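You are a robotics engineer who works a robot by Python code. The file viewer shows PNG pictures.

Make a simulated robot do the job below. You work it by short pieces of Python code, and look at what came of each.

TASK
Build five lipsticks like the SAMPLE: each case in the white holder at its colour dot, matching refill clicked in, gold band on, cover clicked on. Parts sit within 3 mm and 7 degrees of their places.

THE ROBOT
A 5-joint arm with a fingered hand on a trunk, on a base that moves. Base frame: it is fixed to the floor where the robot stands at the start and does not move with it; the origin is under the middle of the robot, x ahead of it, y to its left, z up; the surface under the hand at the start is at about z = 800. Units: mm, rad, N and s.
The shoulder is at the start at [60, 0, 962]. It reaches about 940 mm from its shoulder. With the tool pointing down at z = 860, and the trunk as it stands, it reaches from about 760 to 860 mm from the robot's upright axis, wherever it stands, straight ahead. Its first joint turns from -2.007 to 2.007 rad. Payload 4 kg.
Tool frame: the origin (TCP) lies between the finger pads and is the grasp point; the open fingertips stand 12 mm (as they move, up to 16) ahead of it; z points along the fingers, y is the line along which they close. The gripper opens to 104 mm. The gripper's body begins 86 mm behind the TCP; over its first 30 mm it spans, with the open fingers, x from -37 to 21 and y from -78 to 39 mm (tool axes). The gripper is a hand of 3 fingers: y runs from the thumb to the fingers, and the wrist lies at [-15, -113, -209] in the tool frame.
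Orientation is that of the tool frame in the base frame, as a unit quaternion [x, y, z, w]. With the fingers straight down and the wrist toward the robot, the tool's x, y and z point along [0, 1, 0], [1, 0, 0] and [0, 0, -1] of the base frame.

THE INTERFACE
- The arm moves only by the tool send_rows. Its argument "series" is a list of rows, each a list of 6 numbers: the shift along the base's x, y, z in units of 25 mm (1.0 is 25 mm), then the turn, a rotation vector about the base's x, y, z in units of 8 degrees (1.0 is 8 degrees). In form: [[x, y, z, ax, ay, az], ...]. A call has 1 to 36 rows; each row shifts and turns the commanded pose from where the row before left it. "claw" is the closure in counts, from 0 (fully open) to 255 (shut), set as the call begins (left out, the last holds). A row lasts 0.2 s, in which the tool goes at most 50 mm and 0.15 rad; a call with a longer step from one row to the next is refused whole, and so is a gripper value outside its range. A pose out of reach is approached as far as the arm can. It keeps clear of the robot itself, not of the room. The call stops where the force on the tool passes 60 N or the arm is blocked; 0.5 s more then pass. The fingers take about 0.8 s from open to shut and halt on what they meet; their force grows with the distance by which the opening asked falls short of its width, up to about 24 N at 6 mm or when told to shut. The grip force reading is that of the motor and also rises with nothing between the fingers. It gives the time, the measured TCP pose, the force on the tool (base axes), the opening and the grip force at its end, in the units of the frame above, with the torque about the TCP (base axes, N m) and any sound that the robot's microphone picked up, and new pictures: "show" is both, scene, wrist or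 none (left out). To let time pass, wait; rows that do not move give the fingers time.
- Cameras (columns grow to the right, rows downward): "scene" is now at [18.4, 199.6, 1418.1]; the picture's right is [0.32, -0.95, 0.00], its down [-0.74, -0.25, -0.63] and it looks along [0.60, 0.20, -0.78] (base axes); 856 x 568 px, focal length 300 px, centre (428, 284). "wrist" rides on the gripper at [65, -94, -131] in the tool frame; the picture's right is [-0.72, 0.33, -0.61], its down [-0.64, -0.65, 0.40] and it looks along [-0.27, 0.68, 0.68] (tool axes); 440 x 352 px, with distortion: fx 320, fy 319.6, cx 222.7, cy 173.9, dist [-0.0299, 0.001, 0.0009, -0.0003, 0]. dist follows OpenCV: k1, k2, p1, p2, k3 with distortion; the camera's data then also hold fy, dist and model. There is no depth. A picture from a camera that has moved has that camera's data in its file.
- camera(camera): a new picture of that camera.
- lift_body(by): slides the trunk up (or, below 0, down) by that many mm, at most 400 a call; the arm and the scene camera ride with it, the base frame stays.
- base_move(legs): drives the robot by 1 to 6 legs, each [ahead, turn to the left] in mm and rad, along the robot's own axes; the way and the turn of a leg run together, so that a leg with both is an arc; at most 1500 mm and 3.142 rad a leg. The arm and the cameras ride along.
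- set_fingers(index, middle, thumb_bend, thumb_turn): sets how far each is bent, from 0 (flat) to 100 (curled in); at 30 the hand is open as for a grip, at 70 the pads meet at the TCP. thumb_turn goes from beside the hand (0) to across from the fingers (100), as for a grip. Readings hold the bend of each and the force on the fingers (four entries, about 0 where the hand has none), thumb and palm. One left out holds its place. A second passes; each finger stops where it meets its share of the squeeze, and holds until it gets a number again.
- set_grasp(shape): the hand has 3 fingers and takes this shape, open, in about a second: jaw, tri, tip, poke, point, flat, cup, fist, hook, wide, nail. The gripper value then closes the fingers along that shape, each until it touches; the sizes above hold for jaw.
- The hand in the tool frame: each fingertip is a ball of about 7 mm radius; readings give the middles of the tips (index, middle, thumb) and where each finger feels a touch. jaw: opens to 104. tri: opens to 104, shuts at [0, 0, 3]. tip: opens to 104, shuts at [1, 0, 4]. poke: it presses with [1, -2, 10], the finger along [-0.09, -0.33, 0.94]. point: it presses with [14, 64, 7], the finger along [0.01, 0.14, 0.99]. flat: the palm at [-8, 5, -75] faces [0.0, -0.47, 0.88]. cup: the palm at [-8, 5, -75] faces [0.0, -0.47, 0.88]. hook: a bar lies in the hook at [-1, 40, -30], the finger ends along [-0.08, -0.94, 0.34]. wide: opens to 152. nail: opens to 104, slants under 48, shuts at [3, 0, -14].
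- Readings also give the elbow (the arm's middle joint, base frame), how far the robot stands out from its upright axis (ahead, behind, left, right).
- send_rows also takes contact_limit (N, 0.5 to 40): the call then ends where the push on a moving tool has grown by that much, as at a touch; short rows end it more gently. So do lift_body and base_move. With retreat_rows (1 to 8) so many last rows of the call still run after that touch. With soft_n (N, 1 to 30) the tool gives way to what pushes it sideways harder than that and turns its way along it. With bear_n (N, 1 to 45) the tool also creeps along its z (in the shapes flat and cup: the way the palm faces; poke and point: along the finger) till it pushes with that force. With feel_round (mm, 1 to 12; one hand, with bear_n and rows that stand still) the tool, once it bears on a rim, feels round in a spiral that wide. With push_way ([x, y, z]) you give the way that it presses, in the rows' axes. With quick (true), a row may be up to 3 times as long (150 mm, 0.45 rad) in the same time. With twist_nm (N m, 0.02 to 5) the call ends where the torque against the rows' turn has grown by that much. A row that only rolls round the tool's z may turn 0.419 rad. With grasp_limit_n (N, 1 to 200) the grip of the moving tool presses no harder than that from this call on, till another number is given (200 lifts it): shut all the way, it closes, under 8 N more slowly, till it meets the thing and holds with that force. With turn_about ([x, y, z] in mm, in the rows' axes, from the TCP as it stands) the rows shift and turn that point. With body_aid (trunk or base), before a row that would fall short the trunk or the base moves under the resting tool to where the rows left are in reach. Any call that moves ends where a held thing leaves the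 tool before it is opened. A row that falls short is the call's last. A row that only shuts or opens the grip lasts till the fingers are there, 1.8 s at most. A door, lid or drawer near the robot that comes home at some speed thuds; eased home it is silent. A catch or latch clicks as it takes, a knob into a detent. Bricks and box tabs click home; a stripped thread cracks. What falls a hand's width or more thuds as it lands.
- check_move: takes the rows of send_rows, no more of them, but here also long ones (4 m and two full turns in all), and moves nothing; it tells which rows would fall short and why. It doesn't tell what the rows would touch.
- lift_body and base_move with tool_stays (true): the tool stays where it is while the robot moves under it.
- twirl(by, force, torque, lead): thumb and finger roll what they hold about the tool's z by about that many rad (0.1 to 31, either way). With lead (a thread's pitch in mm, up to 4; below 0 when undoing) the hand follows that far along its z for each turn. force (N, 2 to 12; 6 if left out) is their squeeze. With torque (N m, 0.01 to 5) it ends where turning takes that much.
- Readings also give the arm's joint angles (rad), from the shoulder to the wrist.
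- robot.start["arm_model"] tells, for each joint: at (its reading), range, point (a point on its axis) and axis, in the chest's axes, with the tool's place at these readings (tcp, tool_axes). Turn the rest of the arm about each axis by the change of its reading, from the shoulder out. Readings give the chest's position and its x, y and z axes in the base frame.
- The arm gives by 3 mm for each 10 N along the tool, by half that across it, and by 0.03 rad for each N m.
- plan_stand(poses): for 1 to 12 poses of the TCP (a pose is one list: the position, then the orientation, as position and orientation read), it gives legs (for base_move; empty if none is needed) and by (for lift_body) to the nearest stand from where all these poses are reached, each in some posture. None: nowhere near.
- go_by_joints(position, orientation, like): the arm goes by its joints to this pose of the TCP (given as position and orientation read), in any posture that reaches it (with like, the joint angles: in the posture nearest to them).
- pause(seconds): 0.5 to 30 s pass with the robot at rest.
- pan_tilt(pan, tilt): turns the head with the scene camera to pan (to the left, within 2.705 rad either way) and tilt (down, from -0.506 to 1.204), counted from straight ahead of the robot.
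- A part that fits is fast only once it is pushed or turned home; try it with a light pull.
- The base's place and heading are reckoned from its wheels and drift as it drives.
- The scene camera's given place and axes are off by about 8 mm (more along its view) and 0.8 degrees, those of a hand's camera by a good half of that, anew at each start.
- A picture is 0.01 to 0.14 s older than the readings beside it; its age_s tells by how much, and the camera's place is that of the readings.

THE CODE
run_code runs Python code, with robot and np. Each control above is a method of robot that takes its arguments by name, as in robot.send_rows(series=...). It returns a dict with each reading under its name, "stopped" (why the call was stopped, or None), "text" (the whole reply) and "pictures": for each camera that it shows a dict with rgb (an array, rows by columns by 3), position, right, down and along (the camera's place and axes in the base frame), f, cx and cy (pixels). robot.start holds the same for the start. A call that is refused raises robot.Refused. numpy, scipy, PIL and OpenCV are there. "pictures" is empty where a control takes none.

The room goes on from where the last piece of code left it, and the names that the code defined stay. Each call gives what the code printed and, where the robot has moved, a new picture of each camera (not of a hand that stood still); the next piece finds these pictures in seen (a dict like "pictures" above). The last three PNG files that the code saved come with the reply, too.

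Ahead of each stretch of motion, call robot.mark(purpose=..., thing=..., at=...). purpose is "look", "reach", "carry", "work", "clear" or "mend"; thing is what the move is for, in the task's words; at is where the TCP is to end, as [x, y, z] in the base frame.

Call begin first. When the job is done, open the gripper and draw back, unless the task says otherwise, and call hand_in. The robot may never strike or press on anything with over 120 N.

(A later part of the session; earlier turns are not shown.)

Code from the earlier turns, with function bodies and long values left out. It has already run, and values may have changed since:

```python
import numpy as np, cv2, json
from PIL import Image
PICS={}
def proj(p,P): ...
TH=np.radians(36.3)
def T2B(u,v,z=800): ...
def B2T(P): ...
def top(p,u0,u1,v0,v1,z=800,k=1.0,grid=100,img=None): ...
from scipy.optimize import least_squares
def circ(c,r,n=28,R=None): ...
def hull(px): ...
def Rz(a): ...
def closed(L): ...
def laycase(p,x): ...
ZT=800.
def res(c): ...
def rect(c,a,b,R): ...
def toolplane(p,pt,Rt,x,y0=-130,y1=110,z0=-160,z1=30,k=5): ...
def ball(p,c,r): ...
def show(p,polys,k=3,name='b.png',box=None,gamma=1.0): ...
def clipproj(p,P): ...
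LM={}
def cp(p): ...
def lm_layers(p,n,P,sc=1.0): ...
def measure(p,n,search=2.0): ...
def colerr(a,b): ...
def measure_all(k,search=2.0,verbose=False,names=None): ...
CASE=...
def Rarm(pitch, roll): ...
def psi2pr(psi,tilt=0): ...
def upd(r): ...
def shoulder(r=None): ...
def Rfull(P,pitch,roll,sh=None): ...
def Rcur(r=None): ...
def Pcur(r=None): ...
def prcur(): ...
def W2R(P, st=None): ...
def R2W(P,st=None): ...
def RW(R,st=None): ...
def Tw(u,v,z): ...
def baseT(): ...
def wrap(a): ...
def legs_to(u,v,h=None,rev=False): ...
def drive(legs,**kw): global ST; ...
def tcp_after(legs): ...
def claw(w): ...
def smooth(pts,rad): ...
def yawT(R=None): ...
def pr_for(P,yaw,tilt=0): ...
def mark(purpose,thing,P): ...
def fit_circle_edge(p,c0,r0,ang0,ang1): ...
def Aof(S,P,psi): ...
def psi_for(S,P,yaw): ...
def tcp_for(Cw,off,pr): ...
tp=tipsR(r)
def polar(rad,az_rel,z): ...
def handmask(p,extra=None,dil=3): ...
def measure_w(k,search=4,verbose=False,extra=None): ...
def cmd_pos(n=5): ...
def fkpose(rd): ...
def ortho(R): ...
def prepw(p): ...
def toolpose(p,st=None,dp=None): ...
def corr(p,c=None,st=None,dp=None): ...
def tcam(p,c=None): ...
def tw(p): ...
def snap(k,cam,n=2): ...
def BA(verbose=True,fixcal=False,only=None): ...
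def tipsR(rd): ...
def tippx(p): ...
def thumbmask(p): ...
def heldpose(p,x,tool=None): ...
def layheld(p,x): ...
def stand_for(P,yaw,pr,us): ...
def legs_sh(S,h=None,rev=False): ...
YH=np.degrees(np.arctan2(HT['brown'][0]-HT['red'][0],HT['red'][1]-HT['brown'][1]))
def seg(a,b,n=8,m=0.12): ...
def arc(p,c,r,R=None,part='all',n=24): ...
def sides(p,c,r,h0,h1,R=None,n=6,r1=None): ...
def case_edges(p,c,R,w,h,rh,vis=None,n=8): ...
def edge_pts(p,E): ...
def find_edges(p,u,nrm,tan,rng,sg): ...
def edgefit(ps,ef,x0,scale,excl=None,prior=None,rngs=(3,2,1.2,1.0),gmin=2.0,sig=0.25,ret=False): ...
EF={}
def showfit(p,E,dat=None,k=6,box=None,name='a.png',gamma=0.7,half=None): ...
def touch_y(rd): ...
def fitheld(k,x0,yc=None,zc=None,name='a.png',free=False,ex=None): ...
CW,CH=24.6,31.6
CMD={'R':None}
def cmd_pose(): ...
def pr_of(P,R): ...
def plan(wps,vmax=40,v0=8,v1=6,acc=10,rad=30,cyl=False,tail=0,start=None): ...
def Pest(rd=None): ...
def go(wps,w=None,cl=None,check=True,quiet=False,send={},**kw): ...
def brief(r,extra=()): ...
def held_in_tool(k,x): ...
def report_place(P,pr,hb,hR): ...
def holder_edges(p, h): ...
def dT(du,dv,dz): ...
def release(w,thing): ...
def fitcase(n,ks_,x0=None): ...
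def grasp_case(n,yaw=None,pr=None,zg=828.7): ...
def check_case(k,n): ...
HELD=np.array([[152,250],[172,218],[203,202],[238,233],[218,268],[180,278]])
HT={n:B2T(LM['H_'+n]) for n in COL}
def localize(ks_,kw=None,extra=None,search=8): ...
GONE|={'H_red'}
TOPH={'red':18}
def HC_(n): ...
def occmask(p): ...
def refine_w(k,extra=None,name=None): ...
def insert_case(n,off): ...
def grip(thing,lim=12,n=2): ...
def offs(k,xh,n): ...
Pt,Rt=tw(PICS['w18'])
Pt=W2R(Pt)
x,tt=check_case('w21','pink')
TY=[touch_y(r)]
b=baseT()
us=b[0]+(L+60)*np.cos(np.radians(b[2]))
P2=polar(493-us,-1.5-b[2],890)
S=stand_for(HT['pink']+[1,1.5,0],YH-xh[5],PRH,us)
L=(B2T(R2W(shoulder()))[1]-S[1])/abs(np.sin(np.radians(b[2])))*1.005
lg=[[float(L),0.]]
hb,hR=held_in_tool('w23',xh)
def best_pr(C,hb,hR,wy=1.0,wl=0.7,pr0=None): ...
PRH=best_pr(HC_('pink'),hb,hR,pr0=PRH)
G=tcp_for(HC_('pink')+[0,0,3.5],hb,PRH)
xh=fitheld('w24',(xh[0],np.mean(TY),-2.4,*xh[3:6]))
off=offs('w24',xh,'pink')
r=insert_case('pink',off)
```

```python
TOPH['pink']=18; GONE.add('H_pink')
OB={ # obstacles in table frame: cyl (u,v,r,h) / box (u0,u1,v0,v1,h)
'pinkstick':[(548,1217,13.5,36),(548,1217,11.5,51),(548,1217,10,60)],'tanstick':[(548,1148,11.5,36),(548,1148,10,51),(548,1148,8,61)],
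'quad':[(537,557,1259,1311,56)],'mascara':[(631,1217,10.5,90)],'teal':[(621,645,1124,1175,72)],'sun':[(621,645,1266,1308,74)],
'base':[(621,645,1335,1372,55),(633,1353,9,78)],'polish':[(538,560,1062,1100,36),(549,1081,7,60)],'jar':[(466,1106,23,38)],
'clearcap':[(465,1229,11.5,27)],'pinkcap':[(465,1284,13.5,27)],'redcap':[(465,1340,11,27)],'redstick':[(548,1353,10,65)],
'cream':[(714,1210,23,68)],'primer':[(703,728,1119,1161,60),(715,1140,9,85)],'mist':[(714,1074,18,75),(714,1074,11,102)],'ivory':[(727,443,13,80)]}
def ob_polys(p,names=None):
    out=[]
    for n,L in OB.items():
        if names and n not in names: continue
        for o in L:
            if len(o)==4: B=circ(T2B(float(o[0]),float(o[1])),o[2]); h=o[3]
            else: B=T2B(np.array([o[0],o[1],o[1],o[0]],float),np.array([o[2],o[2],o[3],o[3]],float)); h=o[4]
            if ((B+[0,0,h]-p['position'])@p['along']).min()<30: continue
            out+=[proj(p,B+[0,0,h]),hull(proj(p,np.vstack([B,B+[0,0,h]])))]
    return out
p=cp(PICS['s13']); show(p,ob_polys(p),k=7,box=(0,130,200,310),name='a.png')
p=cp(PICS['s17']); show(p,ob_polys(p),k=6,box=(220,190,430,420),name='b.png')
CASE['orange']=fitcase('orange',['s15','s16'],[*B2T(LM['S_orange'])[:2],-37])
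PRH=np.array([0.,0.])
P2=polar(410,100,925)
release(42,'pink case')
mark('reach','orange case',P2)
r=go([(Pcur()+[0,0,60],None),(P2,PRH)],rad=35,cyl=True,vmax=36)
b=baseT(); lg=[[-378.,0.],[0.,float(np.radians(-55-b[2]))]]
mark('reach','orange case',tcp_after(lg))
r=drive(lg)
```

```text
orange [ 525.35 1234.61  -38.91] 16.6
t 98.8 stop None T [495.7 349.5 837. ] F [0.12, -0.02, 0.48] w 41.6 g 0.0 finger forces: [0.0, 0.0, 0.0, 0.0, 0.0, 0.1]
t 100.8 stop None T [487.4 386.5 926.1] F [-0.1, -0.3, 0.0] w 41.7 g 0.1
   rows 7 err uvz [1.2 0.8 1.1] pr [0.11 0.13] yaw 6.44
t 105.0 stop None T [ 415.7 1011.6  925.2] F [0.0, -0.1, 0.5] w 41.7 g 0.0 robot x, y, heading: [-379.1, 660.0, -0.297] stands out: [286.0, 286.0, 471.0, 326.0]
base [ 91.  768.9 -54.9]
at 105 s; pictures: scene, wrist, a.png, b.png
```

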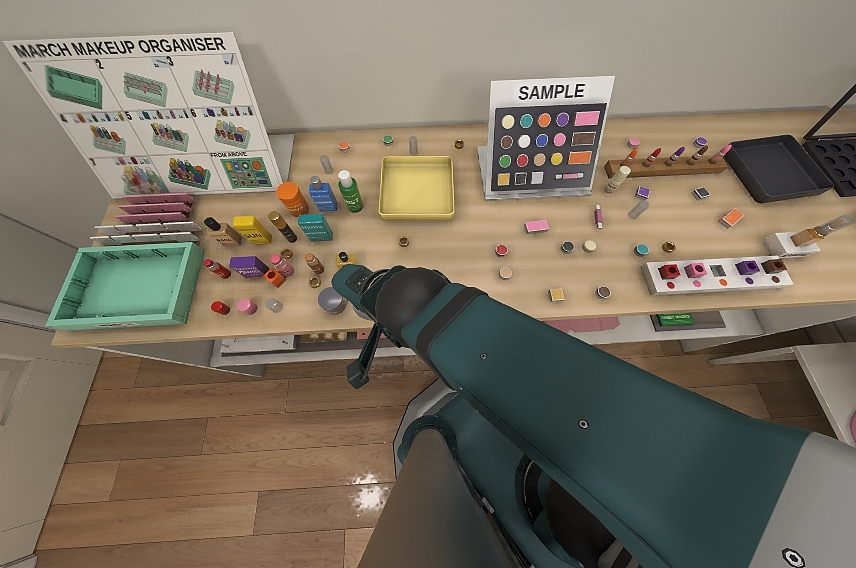

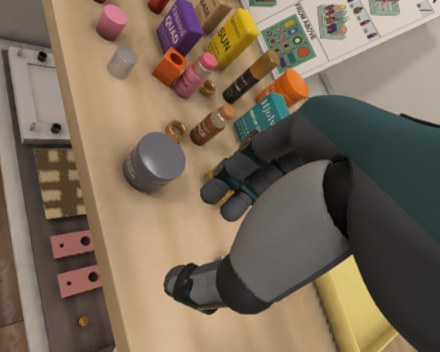

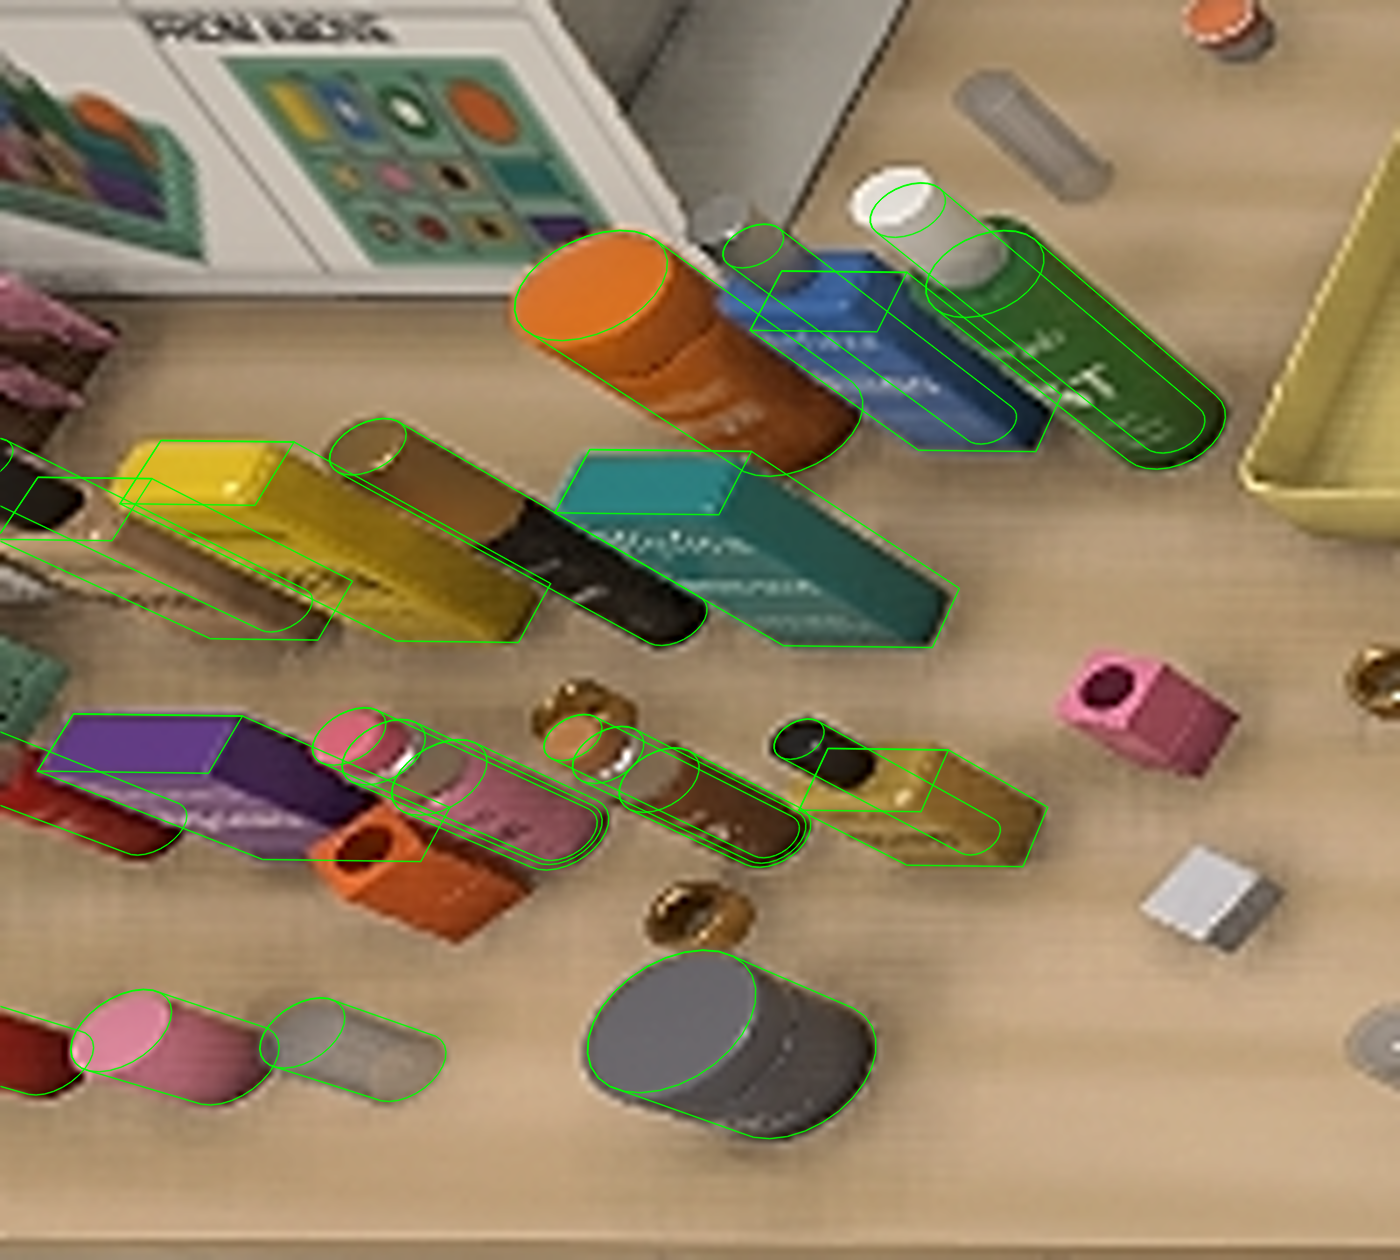

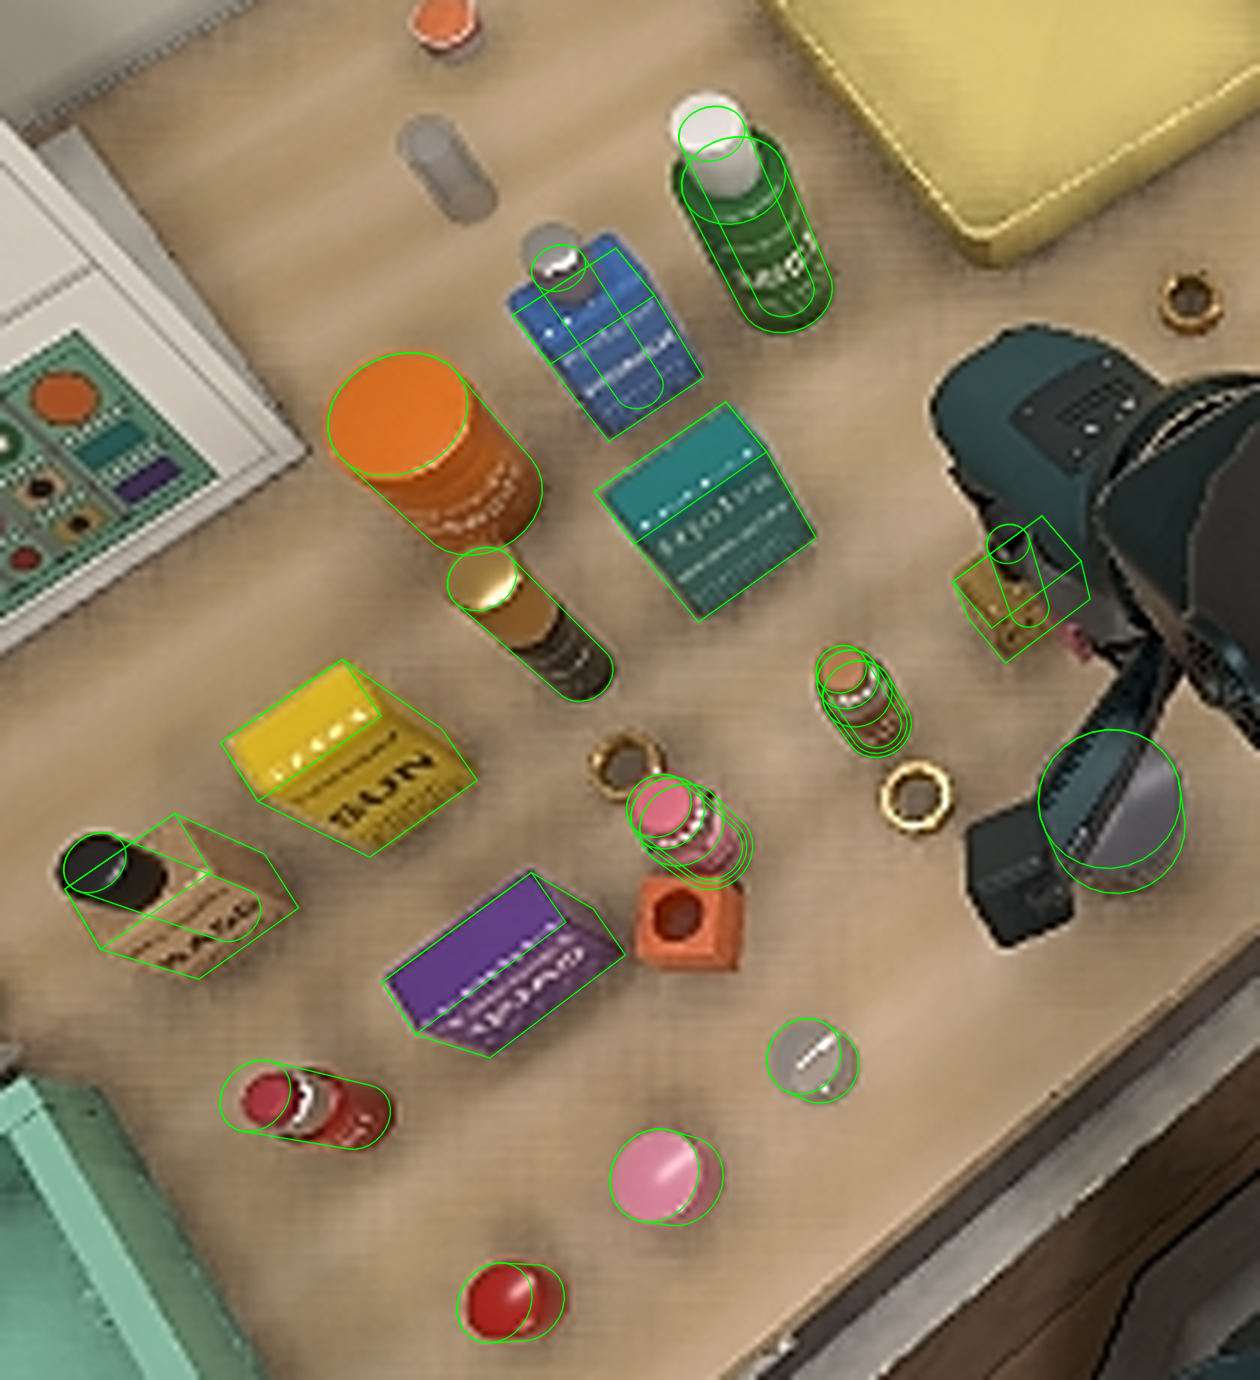

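```python
OB['primer']=[(703,728,1119,1161,68),(715,1140,9,94)]; OB['mist']=[(714,1074,18,81),(714,1074,11,108)]
snap('s19','scene',4); snap('w25','wrist',4)
localize('s19','w25',None,search=8)
mark('reach','orange case',W2R(LM['S_orange']))
r=upd(robot.set_grasp(shape='point')); print(r['text'])
```

```text
scene [-0.07  0.44 -8.87  0.9  -0.27 -0.32] wrist [ 4.97  1.17 -6.22 -0.34  0.58  0.06] sd [0.33 0.32 0.46 0.05 0.06 0.05]
stand 6 [-3.45 15.92 -1.54] [0.37 0.69 0.02]
{'s19': (17, 0.1), 'w25': (1, 0.32, [-0.3, -0.1, -0.2])}
z pans 813.19 z holder 822.13 z sockets 831.81
base [ 91.4 772.6 -54.8] shoulder [125.9 723.5 961.9]
clock: 106.6
position: [-273.1, 1052.3, 925.1]
orientation: [0.081, 0.997, 0.001, -0.001]
ft_force: [-0.1, -0.9, -0.5]
moment: [0.0, 0.0, 0.01]
gripper_width: 0.1
finger_force: 0.0
shape: point
bend: [28.0, 98.0, 97.0, 62.0]
finger forces: [0.0, 0.0, 0.1, 0.0, 0.0, 0.1]
fingertips: [[14.7, 63.6, 0.2], [-10.6, -7.2, -53.3], [18.0, 32.8, -27.4]]
joint angles: [-1.709, -0.159, 0.0, 2.328, 0.0, 0.325, 0.003]
elbow: [-326.2, 628.8, 1304.7]
trunk travel left (down, up): [-475.0, 515.0]
robot x, y, heading: [-379.1, 660.0, -0.299]
stands out: [286.0, 286.0, 476.0, 326.0]
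chest position: [-380.4, 660.8, 961.9]
chest axes: [[0.956, -0.2932, 0.0], [0.2932, 0.956, -0.0001], [0.0, 0.0001, 1.0]]
head pan, tilt: [0.899, 1.199]
at 107 s; pictures: scene, wrist
```

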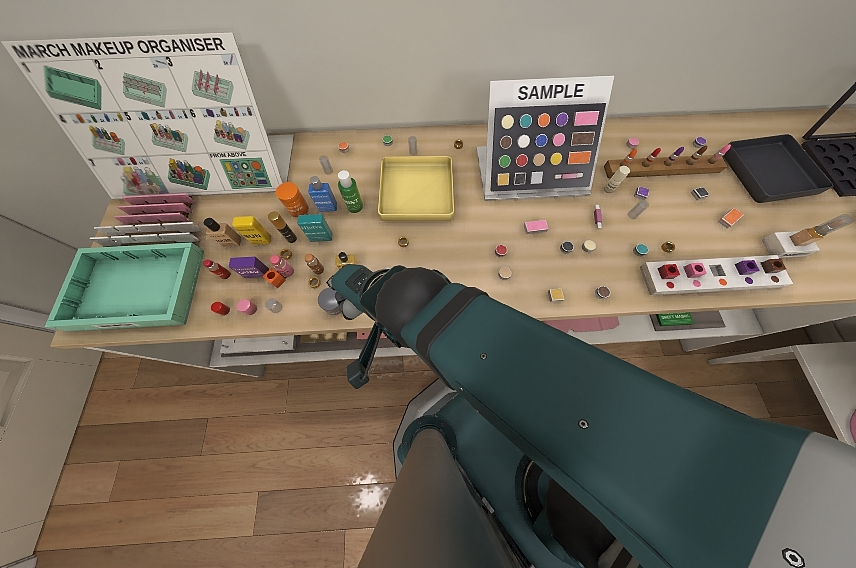

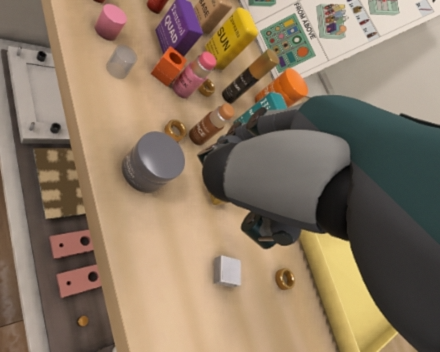

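```python
TIP=np.array([14.5,63.6,0.2]); PRP=np.radians([-8.,0.])
CO=T2B(CASE['orange'][0],CASE['orange'][1],831.6); print(B2T(LM['S_orange']))
G=tcp_for(CO+[0,0,27],TIP,PRP); print(B2T(R2W(G)),yawT(Rfull(G,*PRP)[0]))
mark('reach','orange case',G-[0,0,30])
r=go([(G+[0,0,40],PRP),(G,PRP)],rad=20,vmax=34,v1=2,acc=6); print(r['fingertips'])
snap('w26','wrist',4); snap('s20','scene',3)
p=cp(PICS['w26']); Pt,Rt=tw(p); tp=np.array(r['fingertips'])@Rt.T+Pt
show(p,[ball(p,tp[0],7)]+[pl for _,pl in laycase(p,[*CASE['orange'],CW,CH,8.1])]+ob_polys(p,['pinkstick','quad','clearcap','pinkcap']),k=5,box=(60,40,340,280),name='a.png',gamma=0.7)
p=cp(PICS['s20']); show(p,[ball(p,tp[0],7)],k=12,box=(230,220,340,320),name='b.png',gamma=0.7)
print(B2T(tp[0]))
```

```text
[ 525.16886083 1234.2342993   831.72778623]
[ 495.36611811 1177.39278569  867.64946283] 49.37394230869138
Traceback (most recent call last):
  File "code61", line 6, in <module>
    r=go([(G+[0,0,40],PRP),(G,PRP)],rad=20,vmax=34,v1=2,acc=6); print(r['fingertips'])
  File "code38", line 43, in go
    if 'every row is in reach' not in c['text']: raise RuntimeError(c['text'])
                                                 ^^^^^^^^^^^^^^^^^^^^^^^^^^^^^
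RuntimeError: would fall short: row 8, 9 (row 8: the arm would meet the robot's body; short by 20.0 mm and 0.017 rad; the last pose is in reach with the trunk moved by 200.0 mm; with body_aid the robot looks for a place from which the rows are in reach)
fingertips at the last pose, as now bent (base frame): [[-321.0, 1292.0, 859.0], [-300.0, 1228.0, 923.0], [-326.0, 1265.0, 889.0]]
at 107 s; pictures: scene, wrist
```

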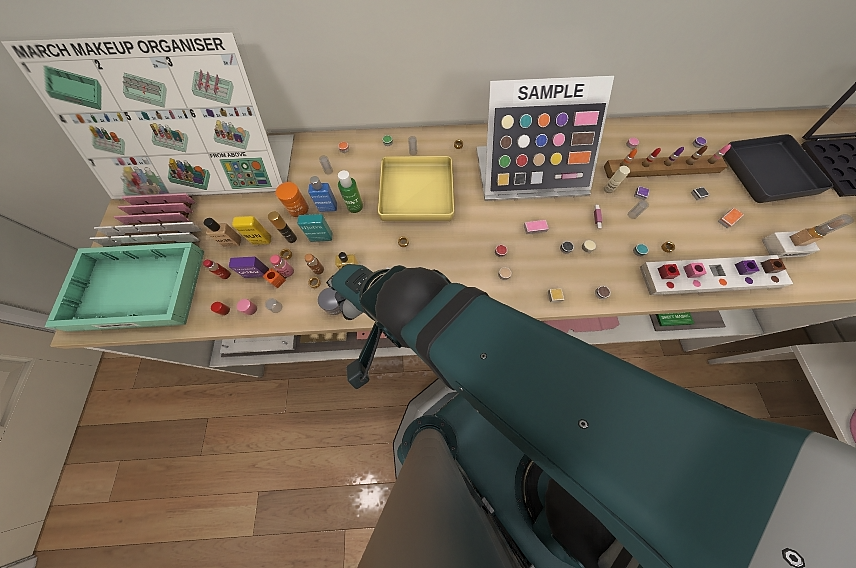

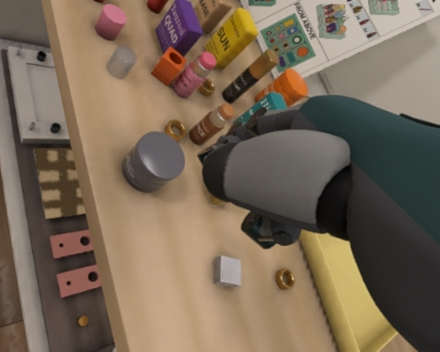

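```python
lg=[[0.,float(np.radians(16))]]
mark('reach','orange case',tcp_after(lg))
r=drive(lg)
snap('s21','scene',3); snap('w27','wrist',3); localize('s21','w27',None,search=5)
G=tcp_for(CO+[0,0,27],TIP,PRP); print(B2T(R2W(G)),yawT(Rfull(G,*PRP)[0]))
mark('reach','orange case',G-[0,0,30])
r=go([(G+[0,0,40],PRP),(G,PRP)],rad=20,vmax=34,v1=2,acc=6); print(r['fingertips'])
snap('w26','wrist',4); snap('s20','scene',3)
p=cp(PICS['w26']); Pt,Rt=tw(p); tp=np.array(r['fingertips'])@Rt.T+Pt
show(p,[ball(p,tp[0],7)]+[pl for _,pl in laycase(p,[*CASE['orange'],CW,CH,8.1])]+ob_polys(p,['pinkstick','quad','clearcap','pinkcap']),k=5,box=(60,40,340,280),name='a.png',gamma=0.7)
p=cp(PICS['s20']); c=proj(p,tp[0]).astype(int); show(p,[ball(p,tp[0],7)],k=12,box=(c[0]-50,c[1]-50,c[0]+50,c[1]+50),name='b.png',gamma=0.7)
print(B2T(tp[0]))
```

```text
t 108.1 stop None T [ 334.7 1096.   924.6] F [0.6, -0.4, -1.9] w 96.0 g 0.1 robot x, y, heading: [-375.6, 657.1, -0.012] stands out: [286.0, 286.0, 475.0, 326.0]
base [ 91.2 772.7 -38.7]
scene [-0.05  0.48 -8.88  0.91 -0.28 -0.32] wrist [ 5.    1.17 -6.28 -0.33  0.57  0.06] sd [0.33 0.32 0.46 0.05 0.06 0.05]
stand 7 [-3.28 16.23 -1.42] [0.4  0.69 0.03]
{'s21': (16, 0.1)}
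z pans 813.22 z holder 822.2 z sockets 831.81
base [ 91.5 772.8 -38.5] shoulder [138.4 735.5 961.9]
[ 495.53409256 1177.30507125  867.64946283] 49.54223291909308
t 111.4 stop None T [ 494.8 1176.9  868.2] F [1.1, -0.4, 0.3] w 96.0 g 0.1
   rows 12 err uvz [-0.8 -0.4  0.5] pr [-7.92  0.18] yaw 49.41
[[13.9, 63.2, -1.1], [-9.7, -7.6, -57.9], [17.3, 30.8, -27.6]]
[ 525.27285696 1233.80394851  860.54010592]
at 111 s; pictures: scene, wrist, a.png, b.png
```

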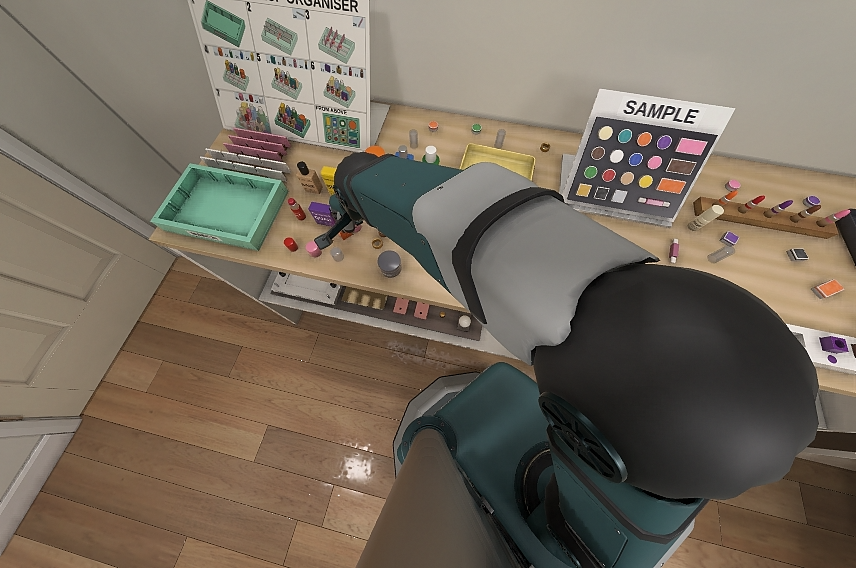

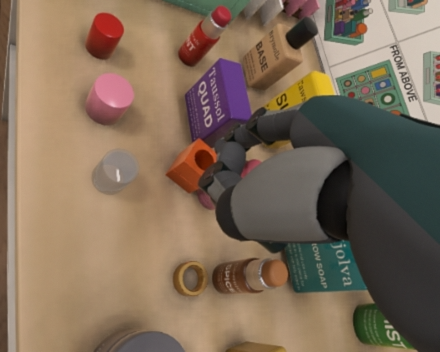

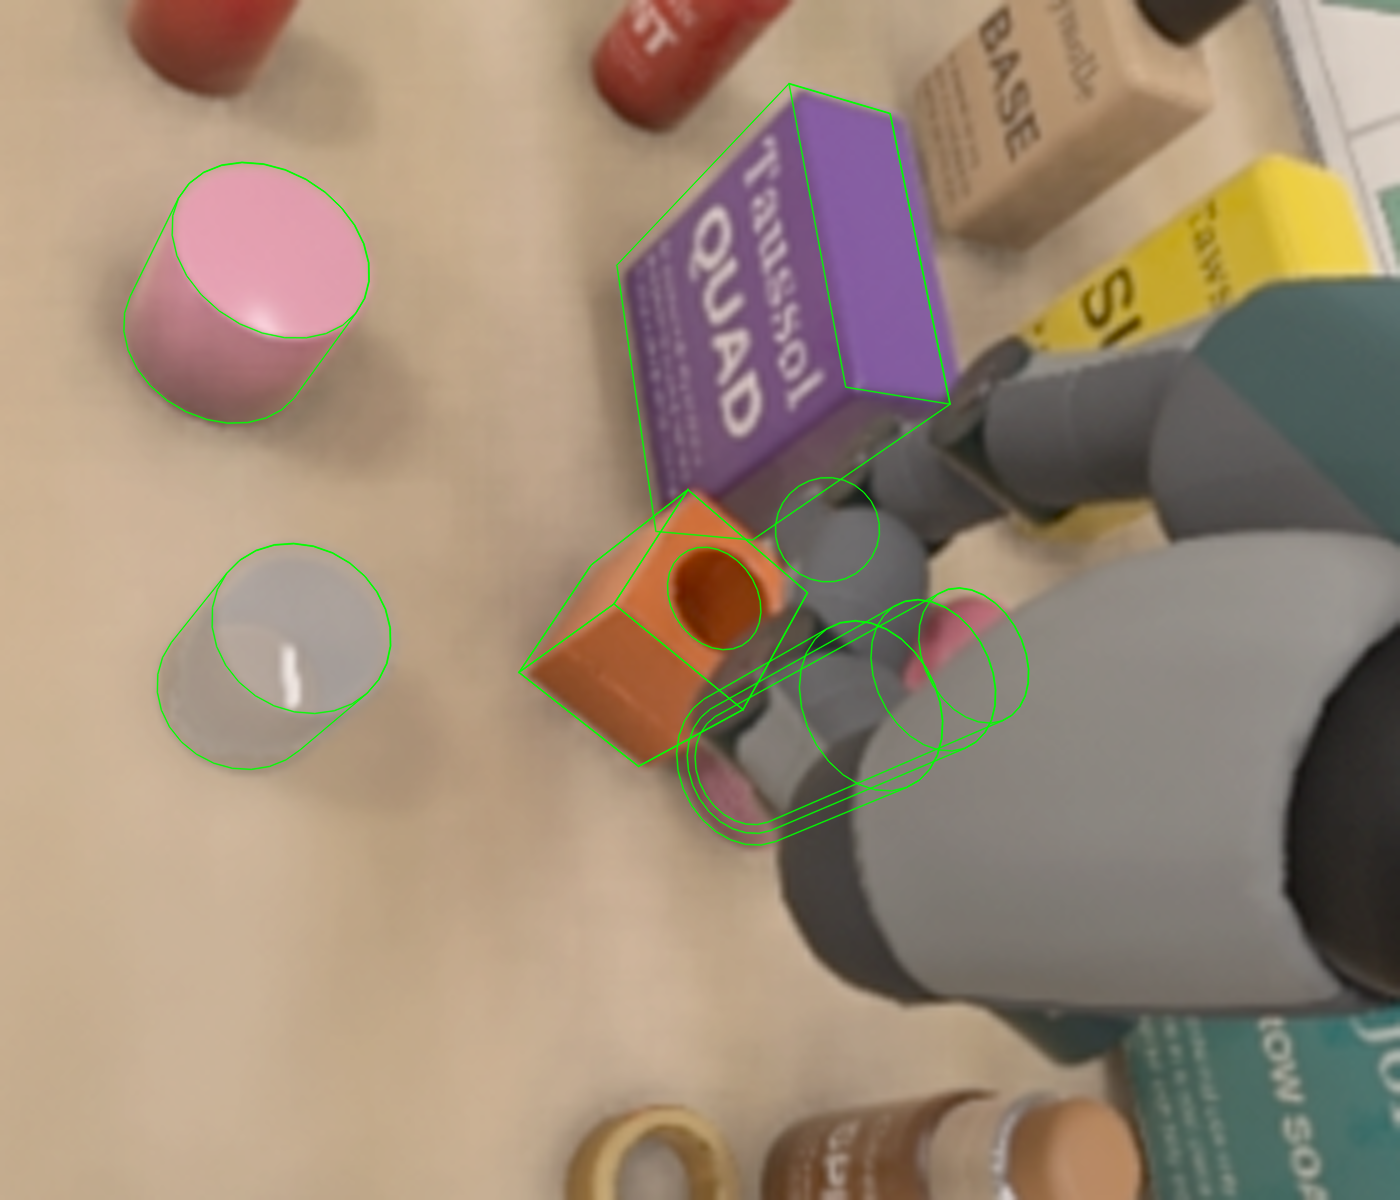

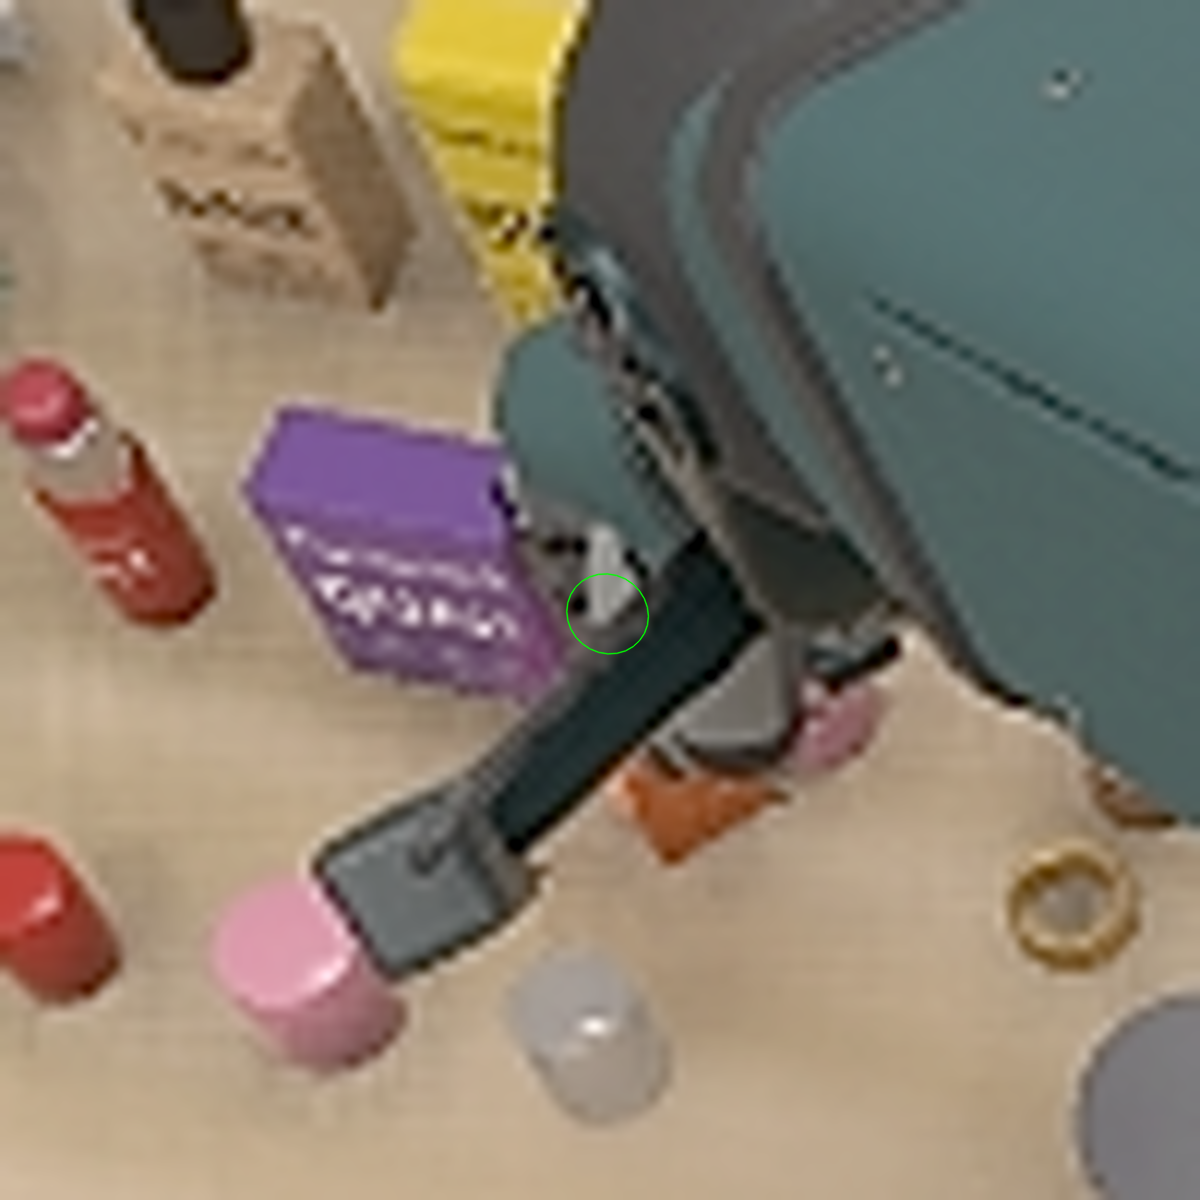

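```python
p=cp(PICS['w26']); m=np.zeros((352,440),np.uint8); cv2.fillPoly(m,[np.array([[213,148],[216,162],[207,168],[197,180],[194,195],[260,220],[260,130]],np.int32)],1)
ef=lambda p,x:case_edges(p,T2B(x[0],x[1],ZT),Rz(TH+np.radians(x[2])),CW,CH,8.1,[True,True,False,False])
x=edgefit([p],ef,[525.3,1234.5,51],[1,1,2],[m>0]); print(x,EF['n'],EF['rms'])
Pt,Rt=tw(p); tipw=Pt+Rt@np.array([14.2,63.4,-0.4]); d=T2B(x[0],x[1],827.3)-tipw; print(B2T(d))
d=dT(*B2T(d)); P0=CMD['P'].copy(); G=P0+d
mark('reach','orange case',G)
r=go([(P0+d*[1,1,0.4],PRP),(G,PRP)],rad=5,v0=4,v1=2,acc=1,vmax=5,send=dict(contact_limit=2)); print(r['fingertips'],r['finger forces'])
```

```text
[ 526.40096427 1234.38443384   51.28354246] 67 0.1013301923491564
[  1.28976848   0.30792099 -32.51929087]
t 113.4 stop None T [ 496.3 1176.3  835.2] F [-0.5, 0.1, 0.2] w 96.0 g 0.0
   rows 8 err uvz [-0.5 -1.3  0.1] pr [-8.03 -0.05] yaw 49.41
[[13.9, 63.2, -1.1], [-9.7, -7.6, -57.9], [17.3, 30.8, -27.6]] [0.0, 0.0, 0.0, 0.0, 0.0, 0.0]
at 113 s; pictures: scene, wrist
```

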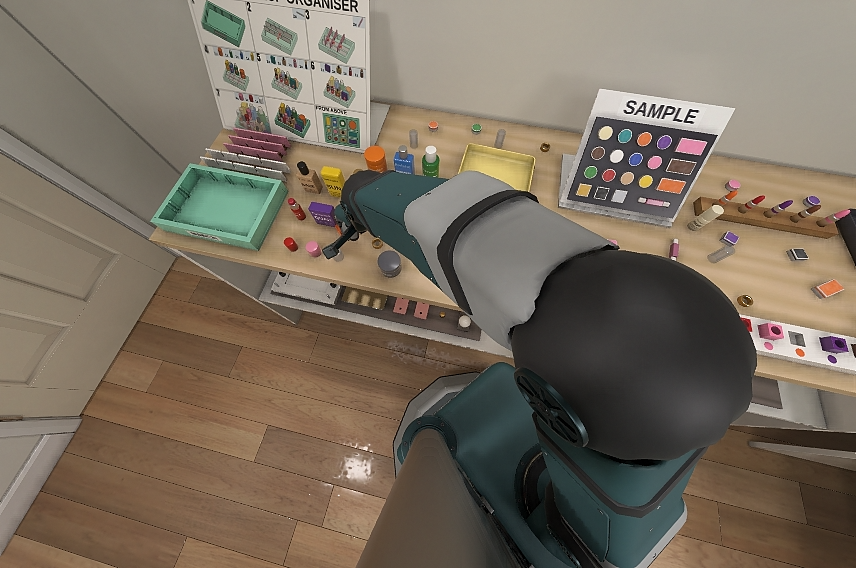

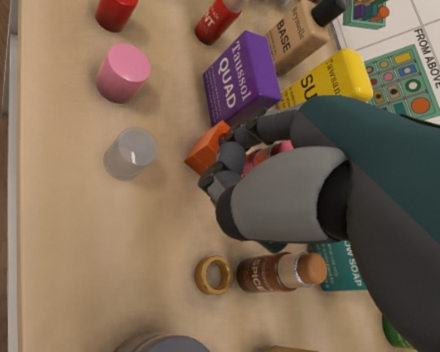

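```python
G=CMD['P']+dT(-39,-37,0)
mark('work','orange case',G)
r=go([(G,PRP)],v0=2,v1=2,acc=1.5,vmax=5,send=dict(contact_limit=4)); print(r['fingertips'],r['finger forces'])
snap('w28','wrist',3); p=cp(PICS['w28'])
show(p,[pl for _,pl in laycase(p,[488.5,1198.3,51,CW,CH,8.1])]+ob_polys(p,['pinkstick','quad','clearcap','pinkcap']),k=5,box=(60,20,340,260),name='a.png',gamma=0.7)
```

```text
t 116.5 stop None T [ 457.5 1140.2  836.8] F [-0.4, -0.8, 0.0] w 96.0 g 0.1
   rows 13 err uvz [-0.3 -0.5  1.7] pr [-7.92  0.19] yaw 49.99
[[13.9, 63.2, -1.1], [-9.7, -7.6, -57.9], [17.3, 30.8, -27.6]] [0.1, 0.1, 0.1, 0.1, 0.0, 0.0]
at 116 s; pictures: scene, wrist, a.png
```

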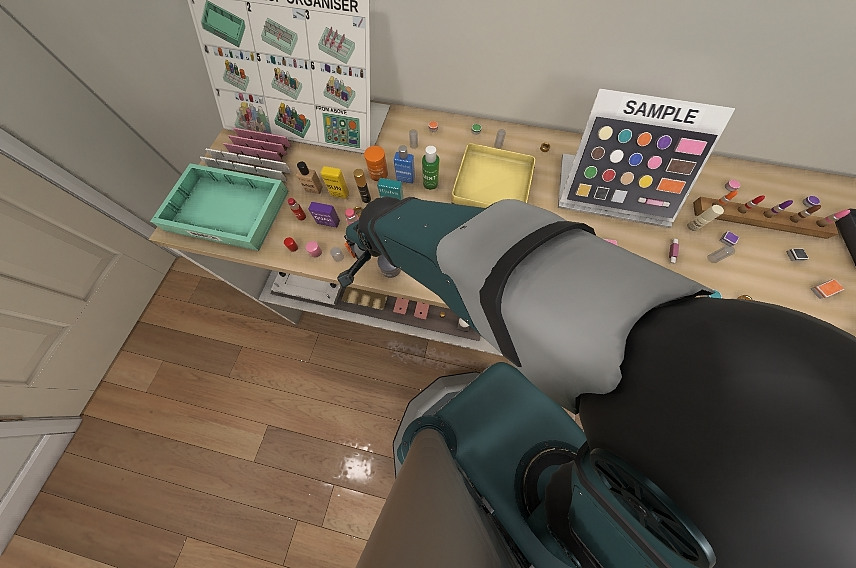

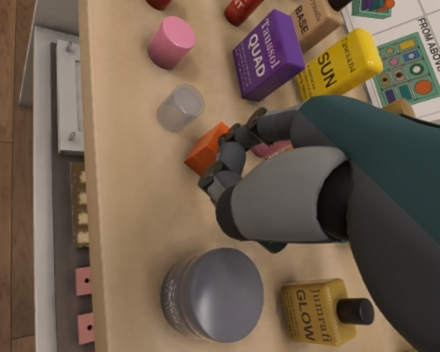

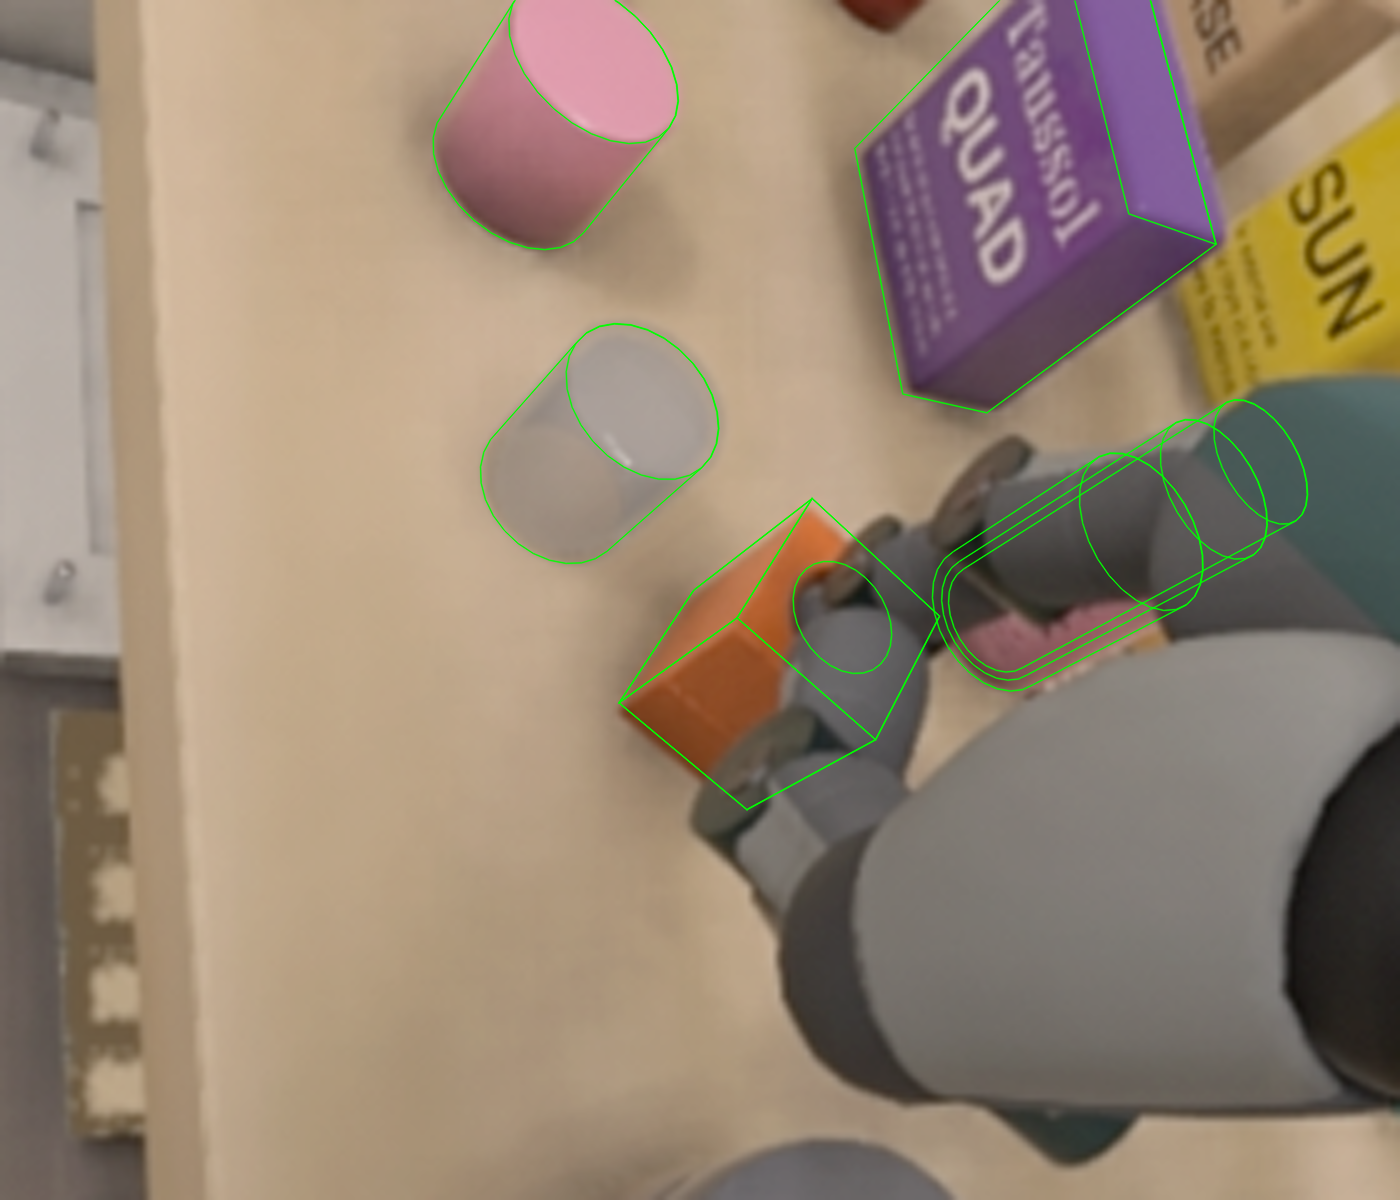

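```python
GONE.add('S_orange'); CASE['orange']=np.array([488.3,1197.8,51.3])
G,PRH=grasp_case('orange',yaw=51.3-2.0); print(np.degrees(PRH))
H=G+[0,0,54]
mark('reach','orange case',G)
r=go([(CMD['P']+[0,0,42],PRP),(H,PRH)],rad=22,v0=5,acc=6,vmax=24)
r=upd(robot.set_grasp(shape='jaw')); brief(r,['fingertips'])
snap('w29','wrist',3)
x,tt=check_case('w29','orange')
```

```text
[ 0.00085384 -0.45117621]
t 118.5 stop None T [ 488.8 1200.6  886.7] F [0.5, -0.4, 0.9] w 96.0 g 0.0
   rows 8 err uvz [ 0.6 -0.4  4.1] pr [-0.23 -0.28] yaw 51.71
t 119.4 stop None T [ 488.8 1200.4  886.3] F [-0.6, 0.3, 0.1] w 95.8 g 0.1 fingertips: [[6.0, 55.8, 4.2], [-11.2, 50.0, 5.2], [2.0, -53.4, 4.3]]
orange [ 488.4  1195.84   51.39] n 91 0.15 top in tool [-2.17 -3.9  54.61] rel yaw -0.4
at 119 s; pictures: scene, wrist, a.png
```

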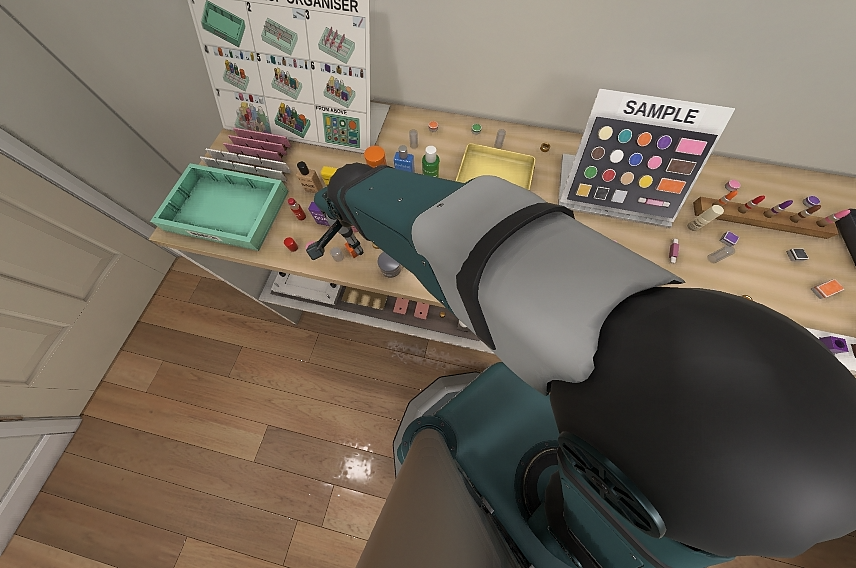

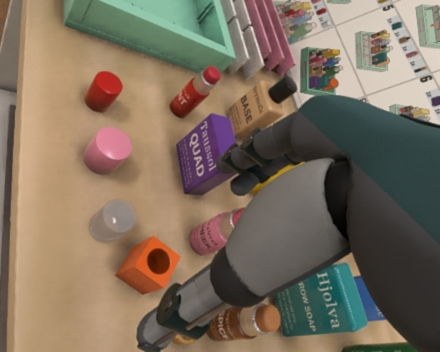

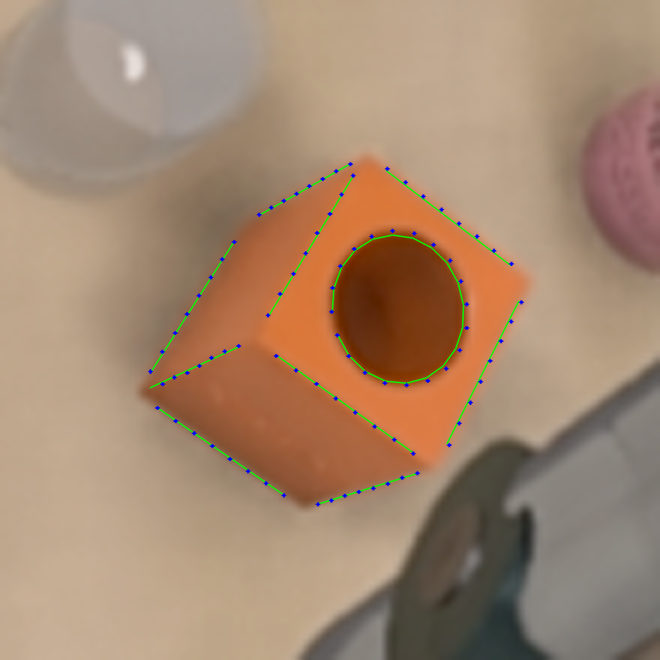

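```python
CASE['orange']=x.copy()
G,_=grasp_case('orange',pr=PRH)
mark('reach','orange case',G)
r=go([(G+[0,0,20],PRH),(G,PRH)],w=40,v0=3,acc=3,vmax=14,v1=2,rad=10)
snap('w30','wrist',3); x,tt=check_case('w30','orange')
assert abs(tt[0]+2)<2.5 and abs(tt[1]+2)<3
r=grip('orange case'); TY=[touch_y(r)]
```

```text
t 121.6 stop None T [ 488.7 1197.   828.4] F [-0.3, -0.1, 0.1] w 38.2 g 0.0
   rows 8 err uvz [ 0.5 -2.  -0.3] pr [-0.23 -0.37] yaw 51.6
orange [ 488.03 1196.17   51.56] n 65 0.17 top in tool [-0.04 -1.45 -3.03] rel yaw -0.1
t 122.9 stop None T [ 488.5 1196.8  828.3] F [-0.18, 0.26, 0.2] w 19.7 g 12.2 finger forces: [3.7, 3.4, 0.1, 0.1, 7.3, 0.0] fingertips: [[5.1, 17.6, 3.2], [-10.7, 15.7, 3.8], [0.1, -19.4, 3.2]]
   > touch: [[7.3, 11.7, 4.2], [-11.4, 10.9, 4.0], [0.0, -14.3, 3.0]]
at 123 s; pictures: scene, wrist, a.png
```

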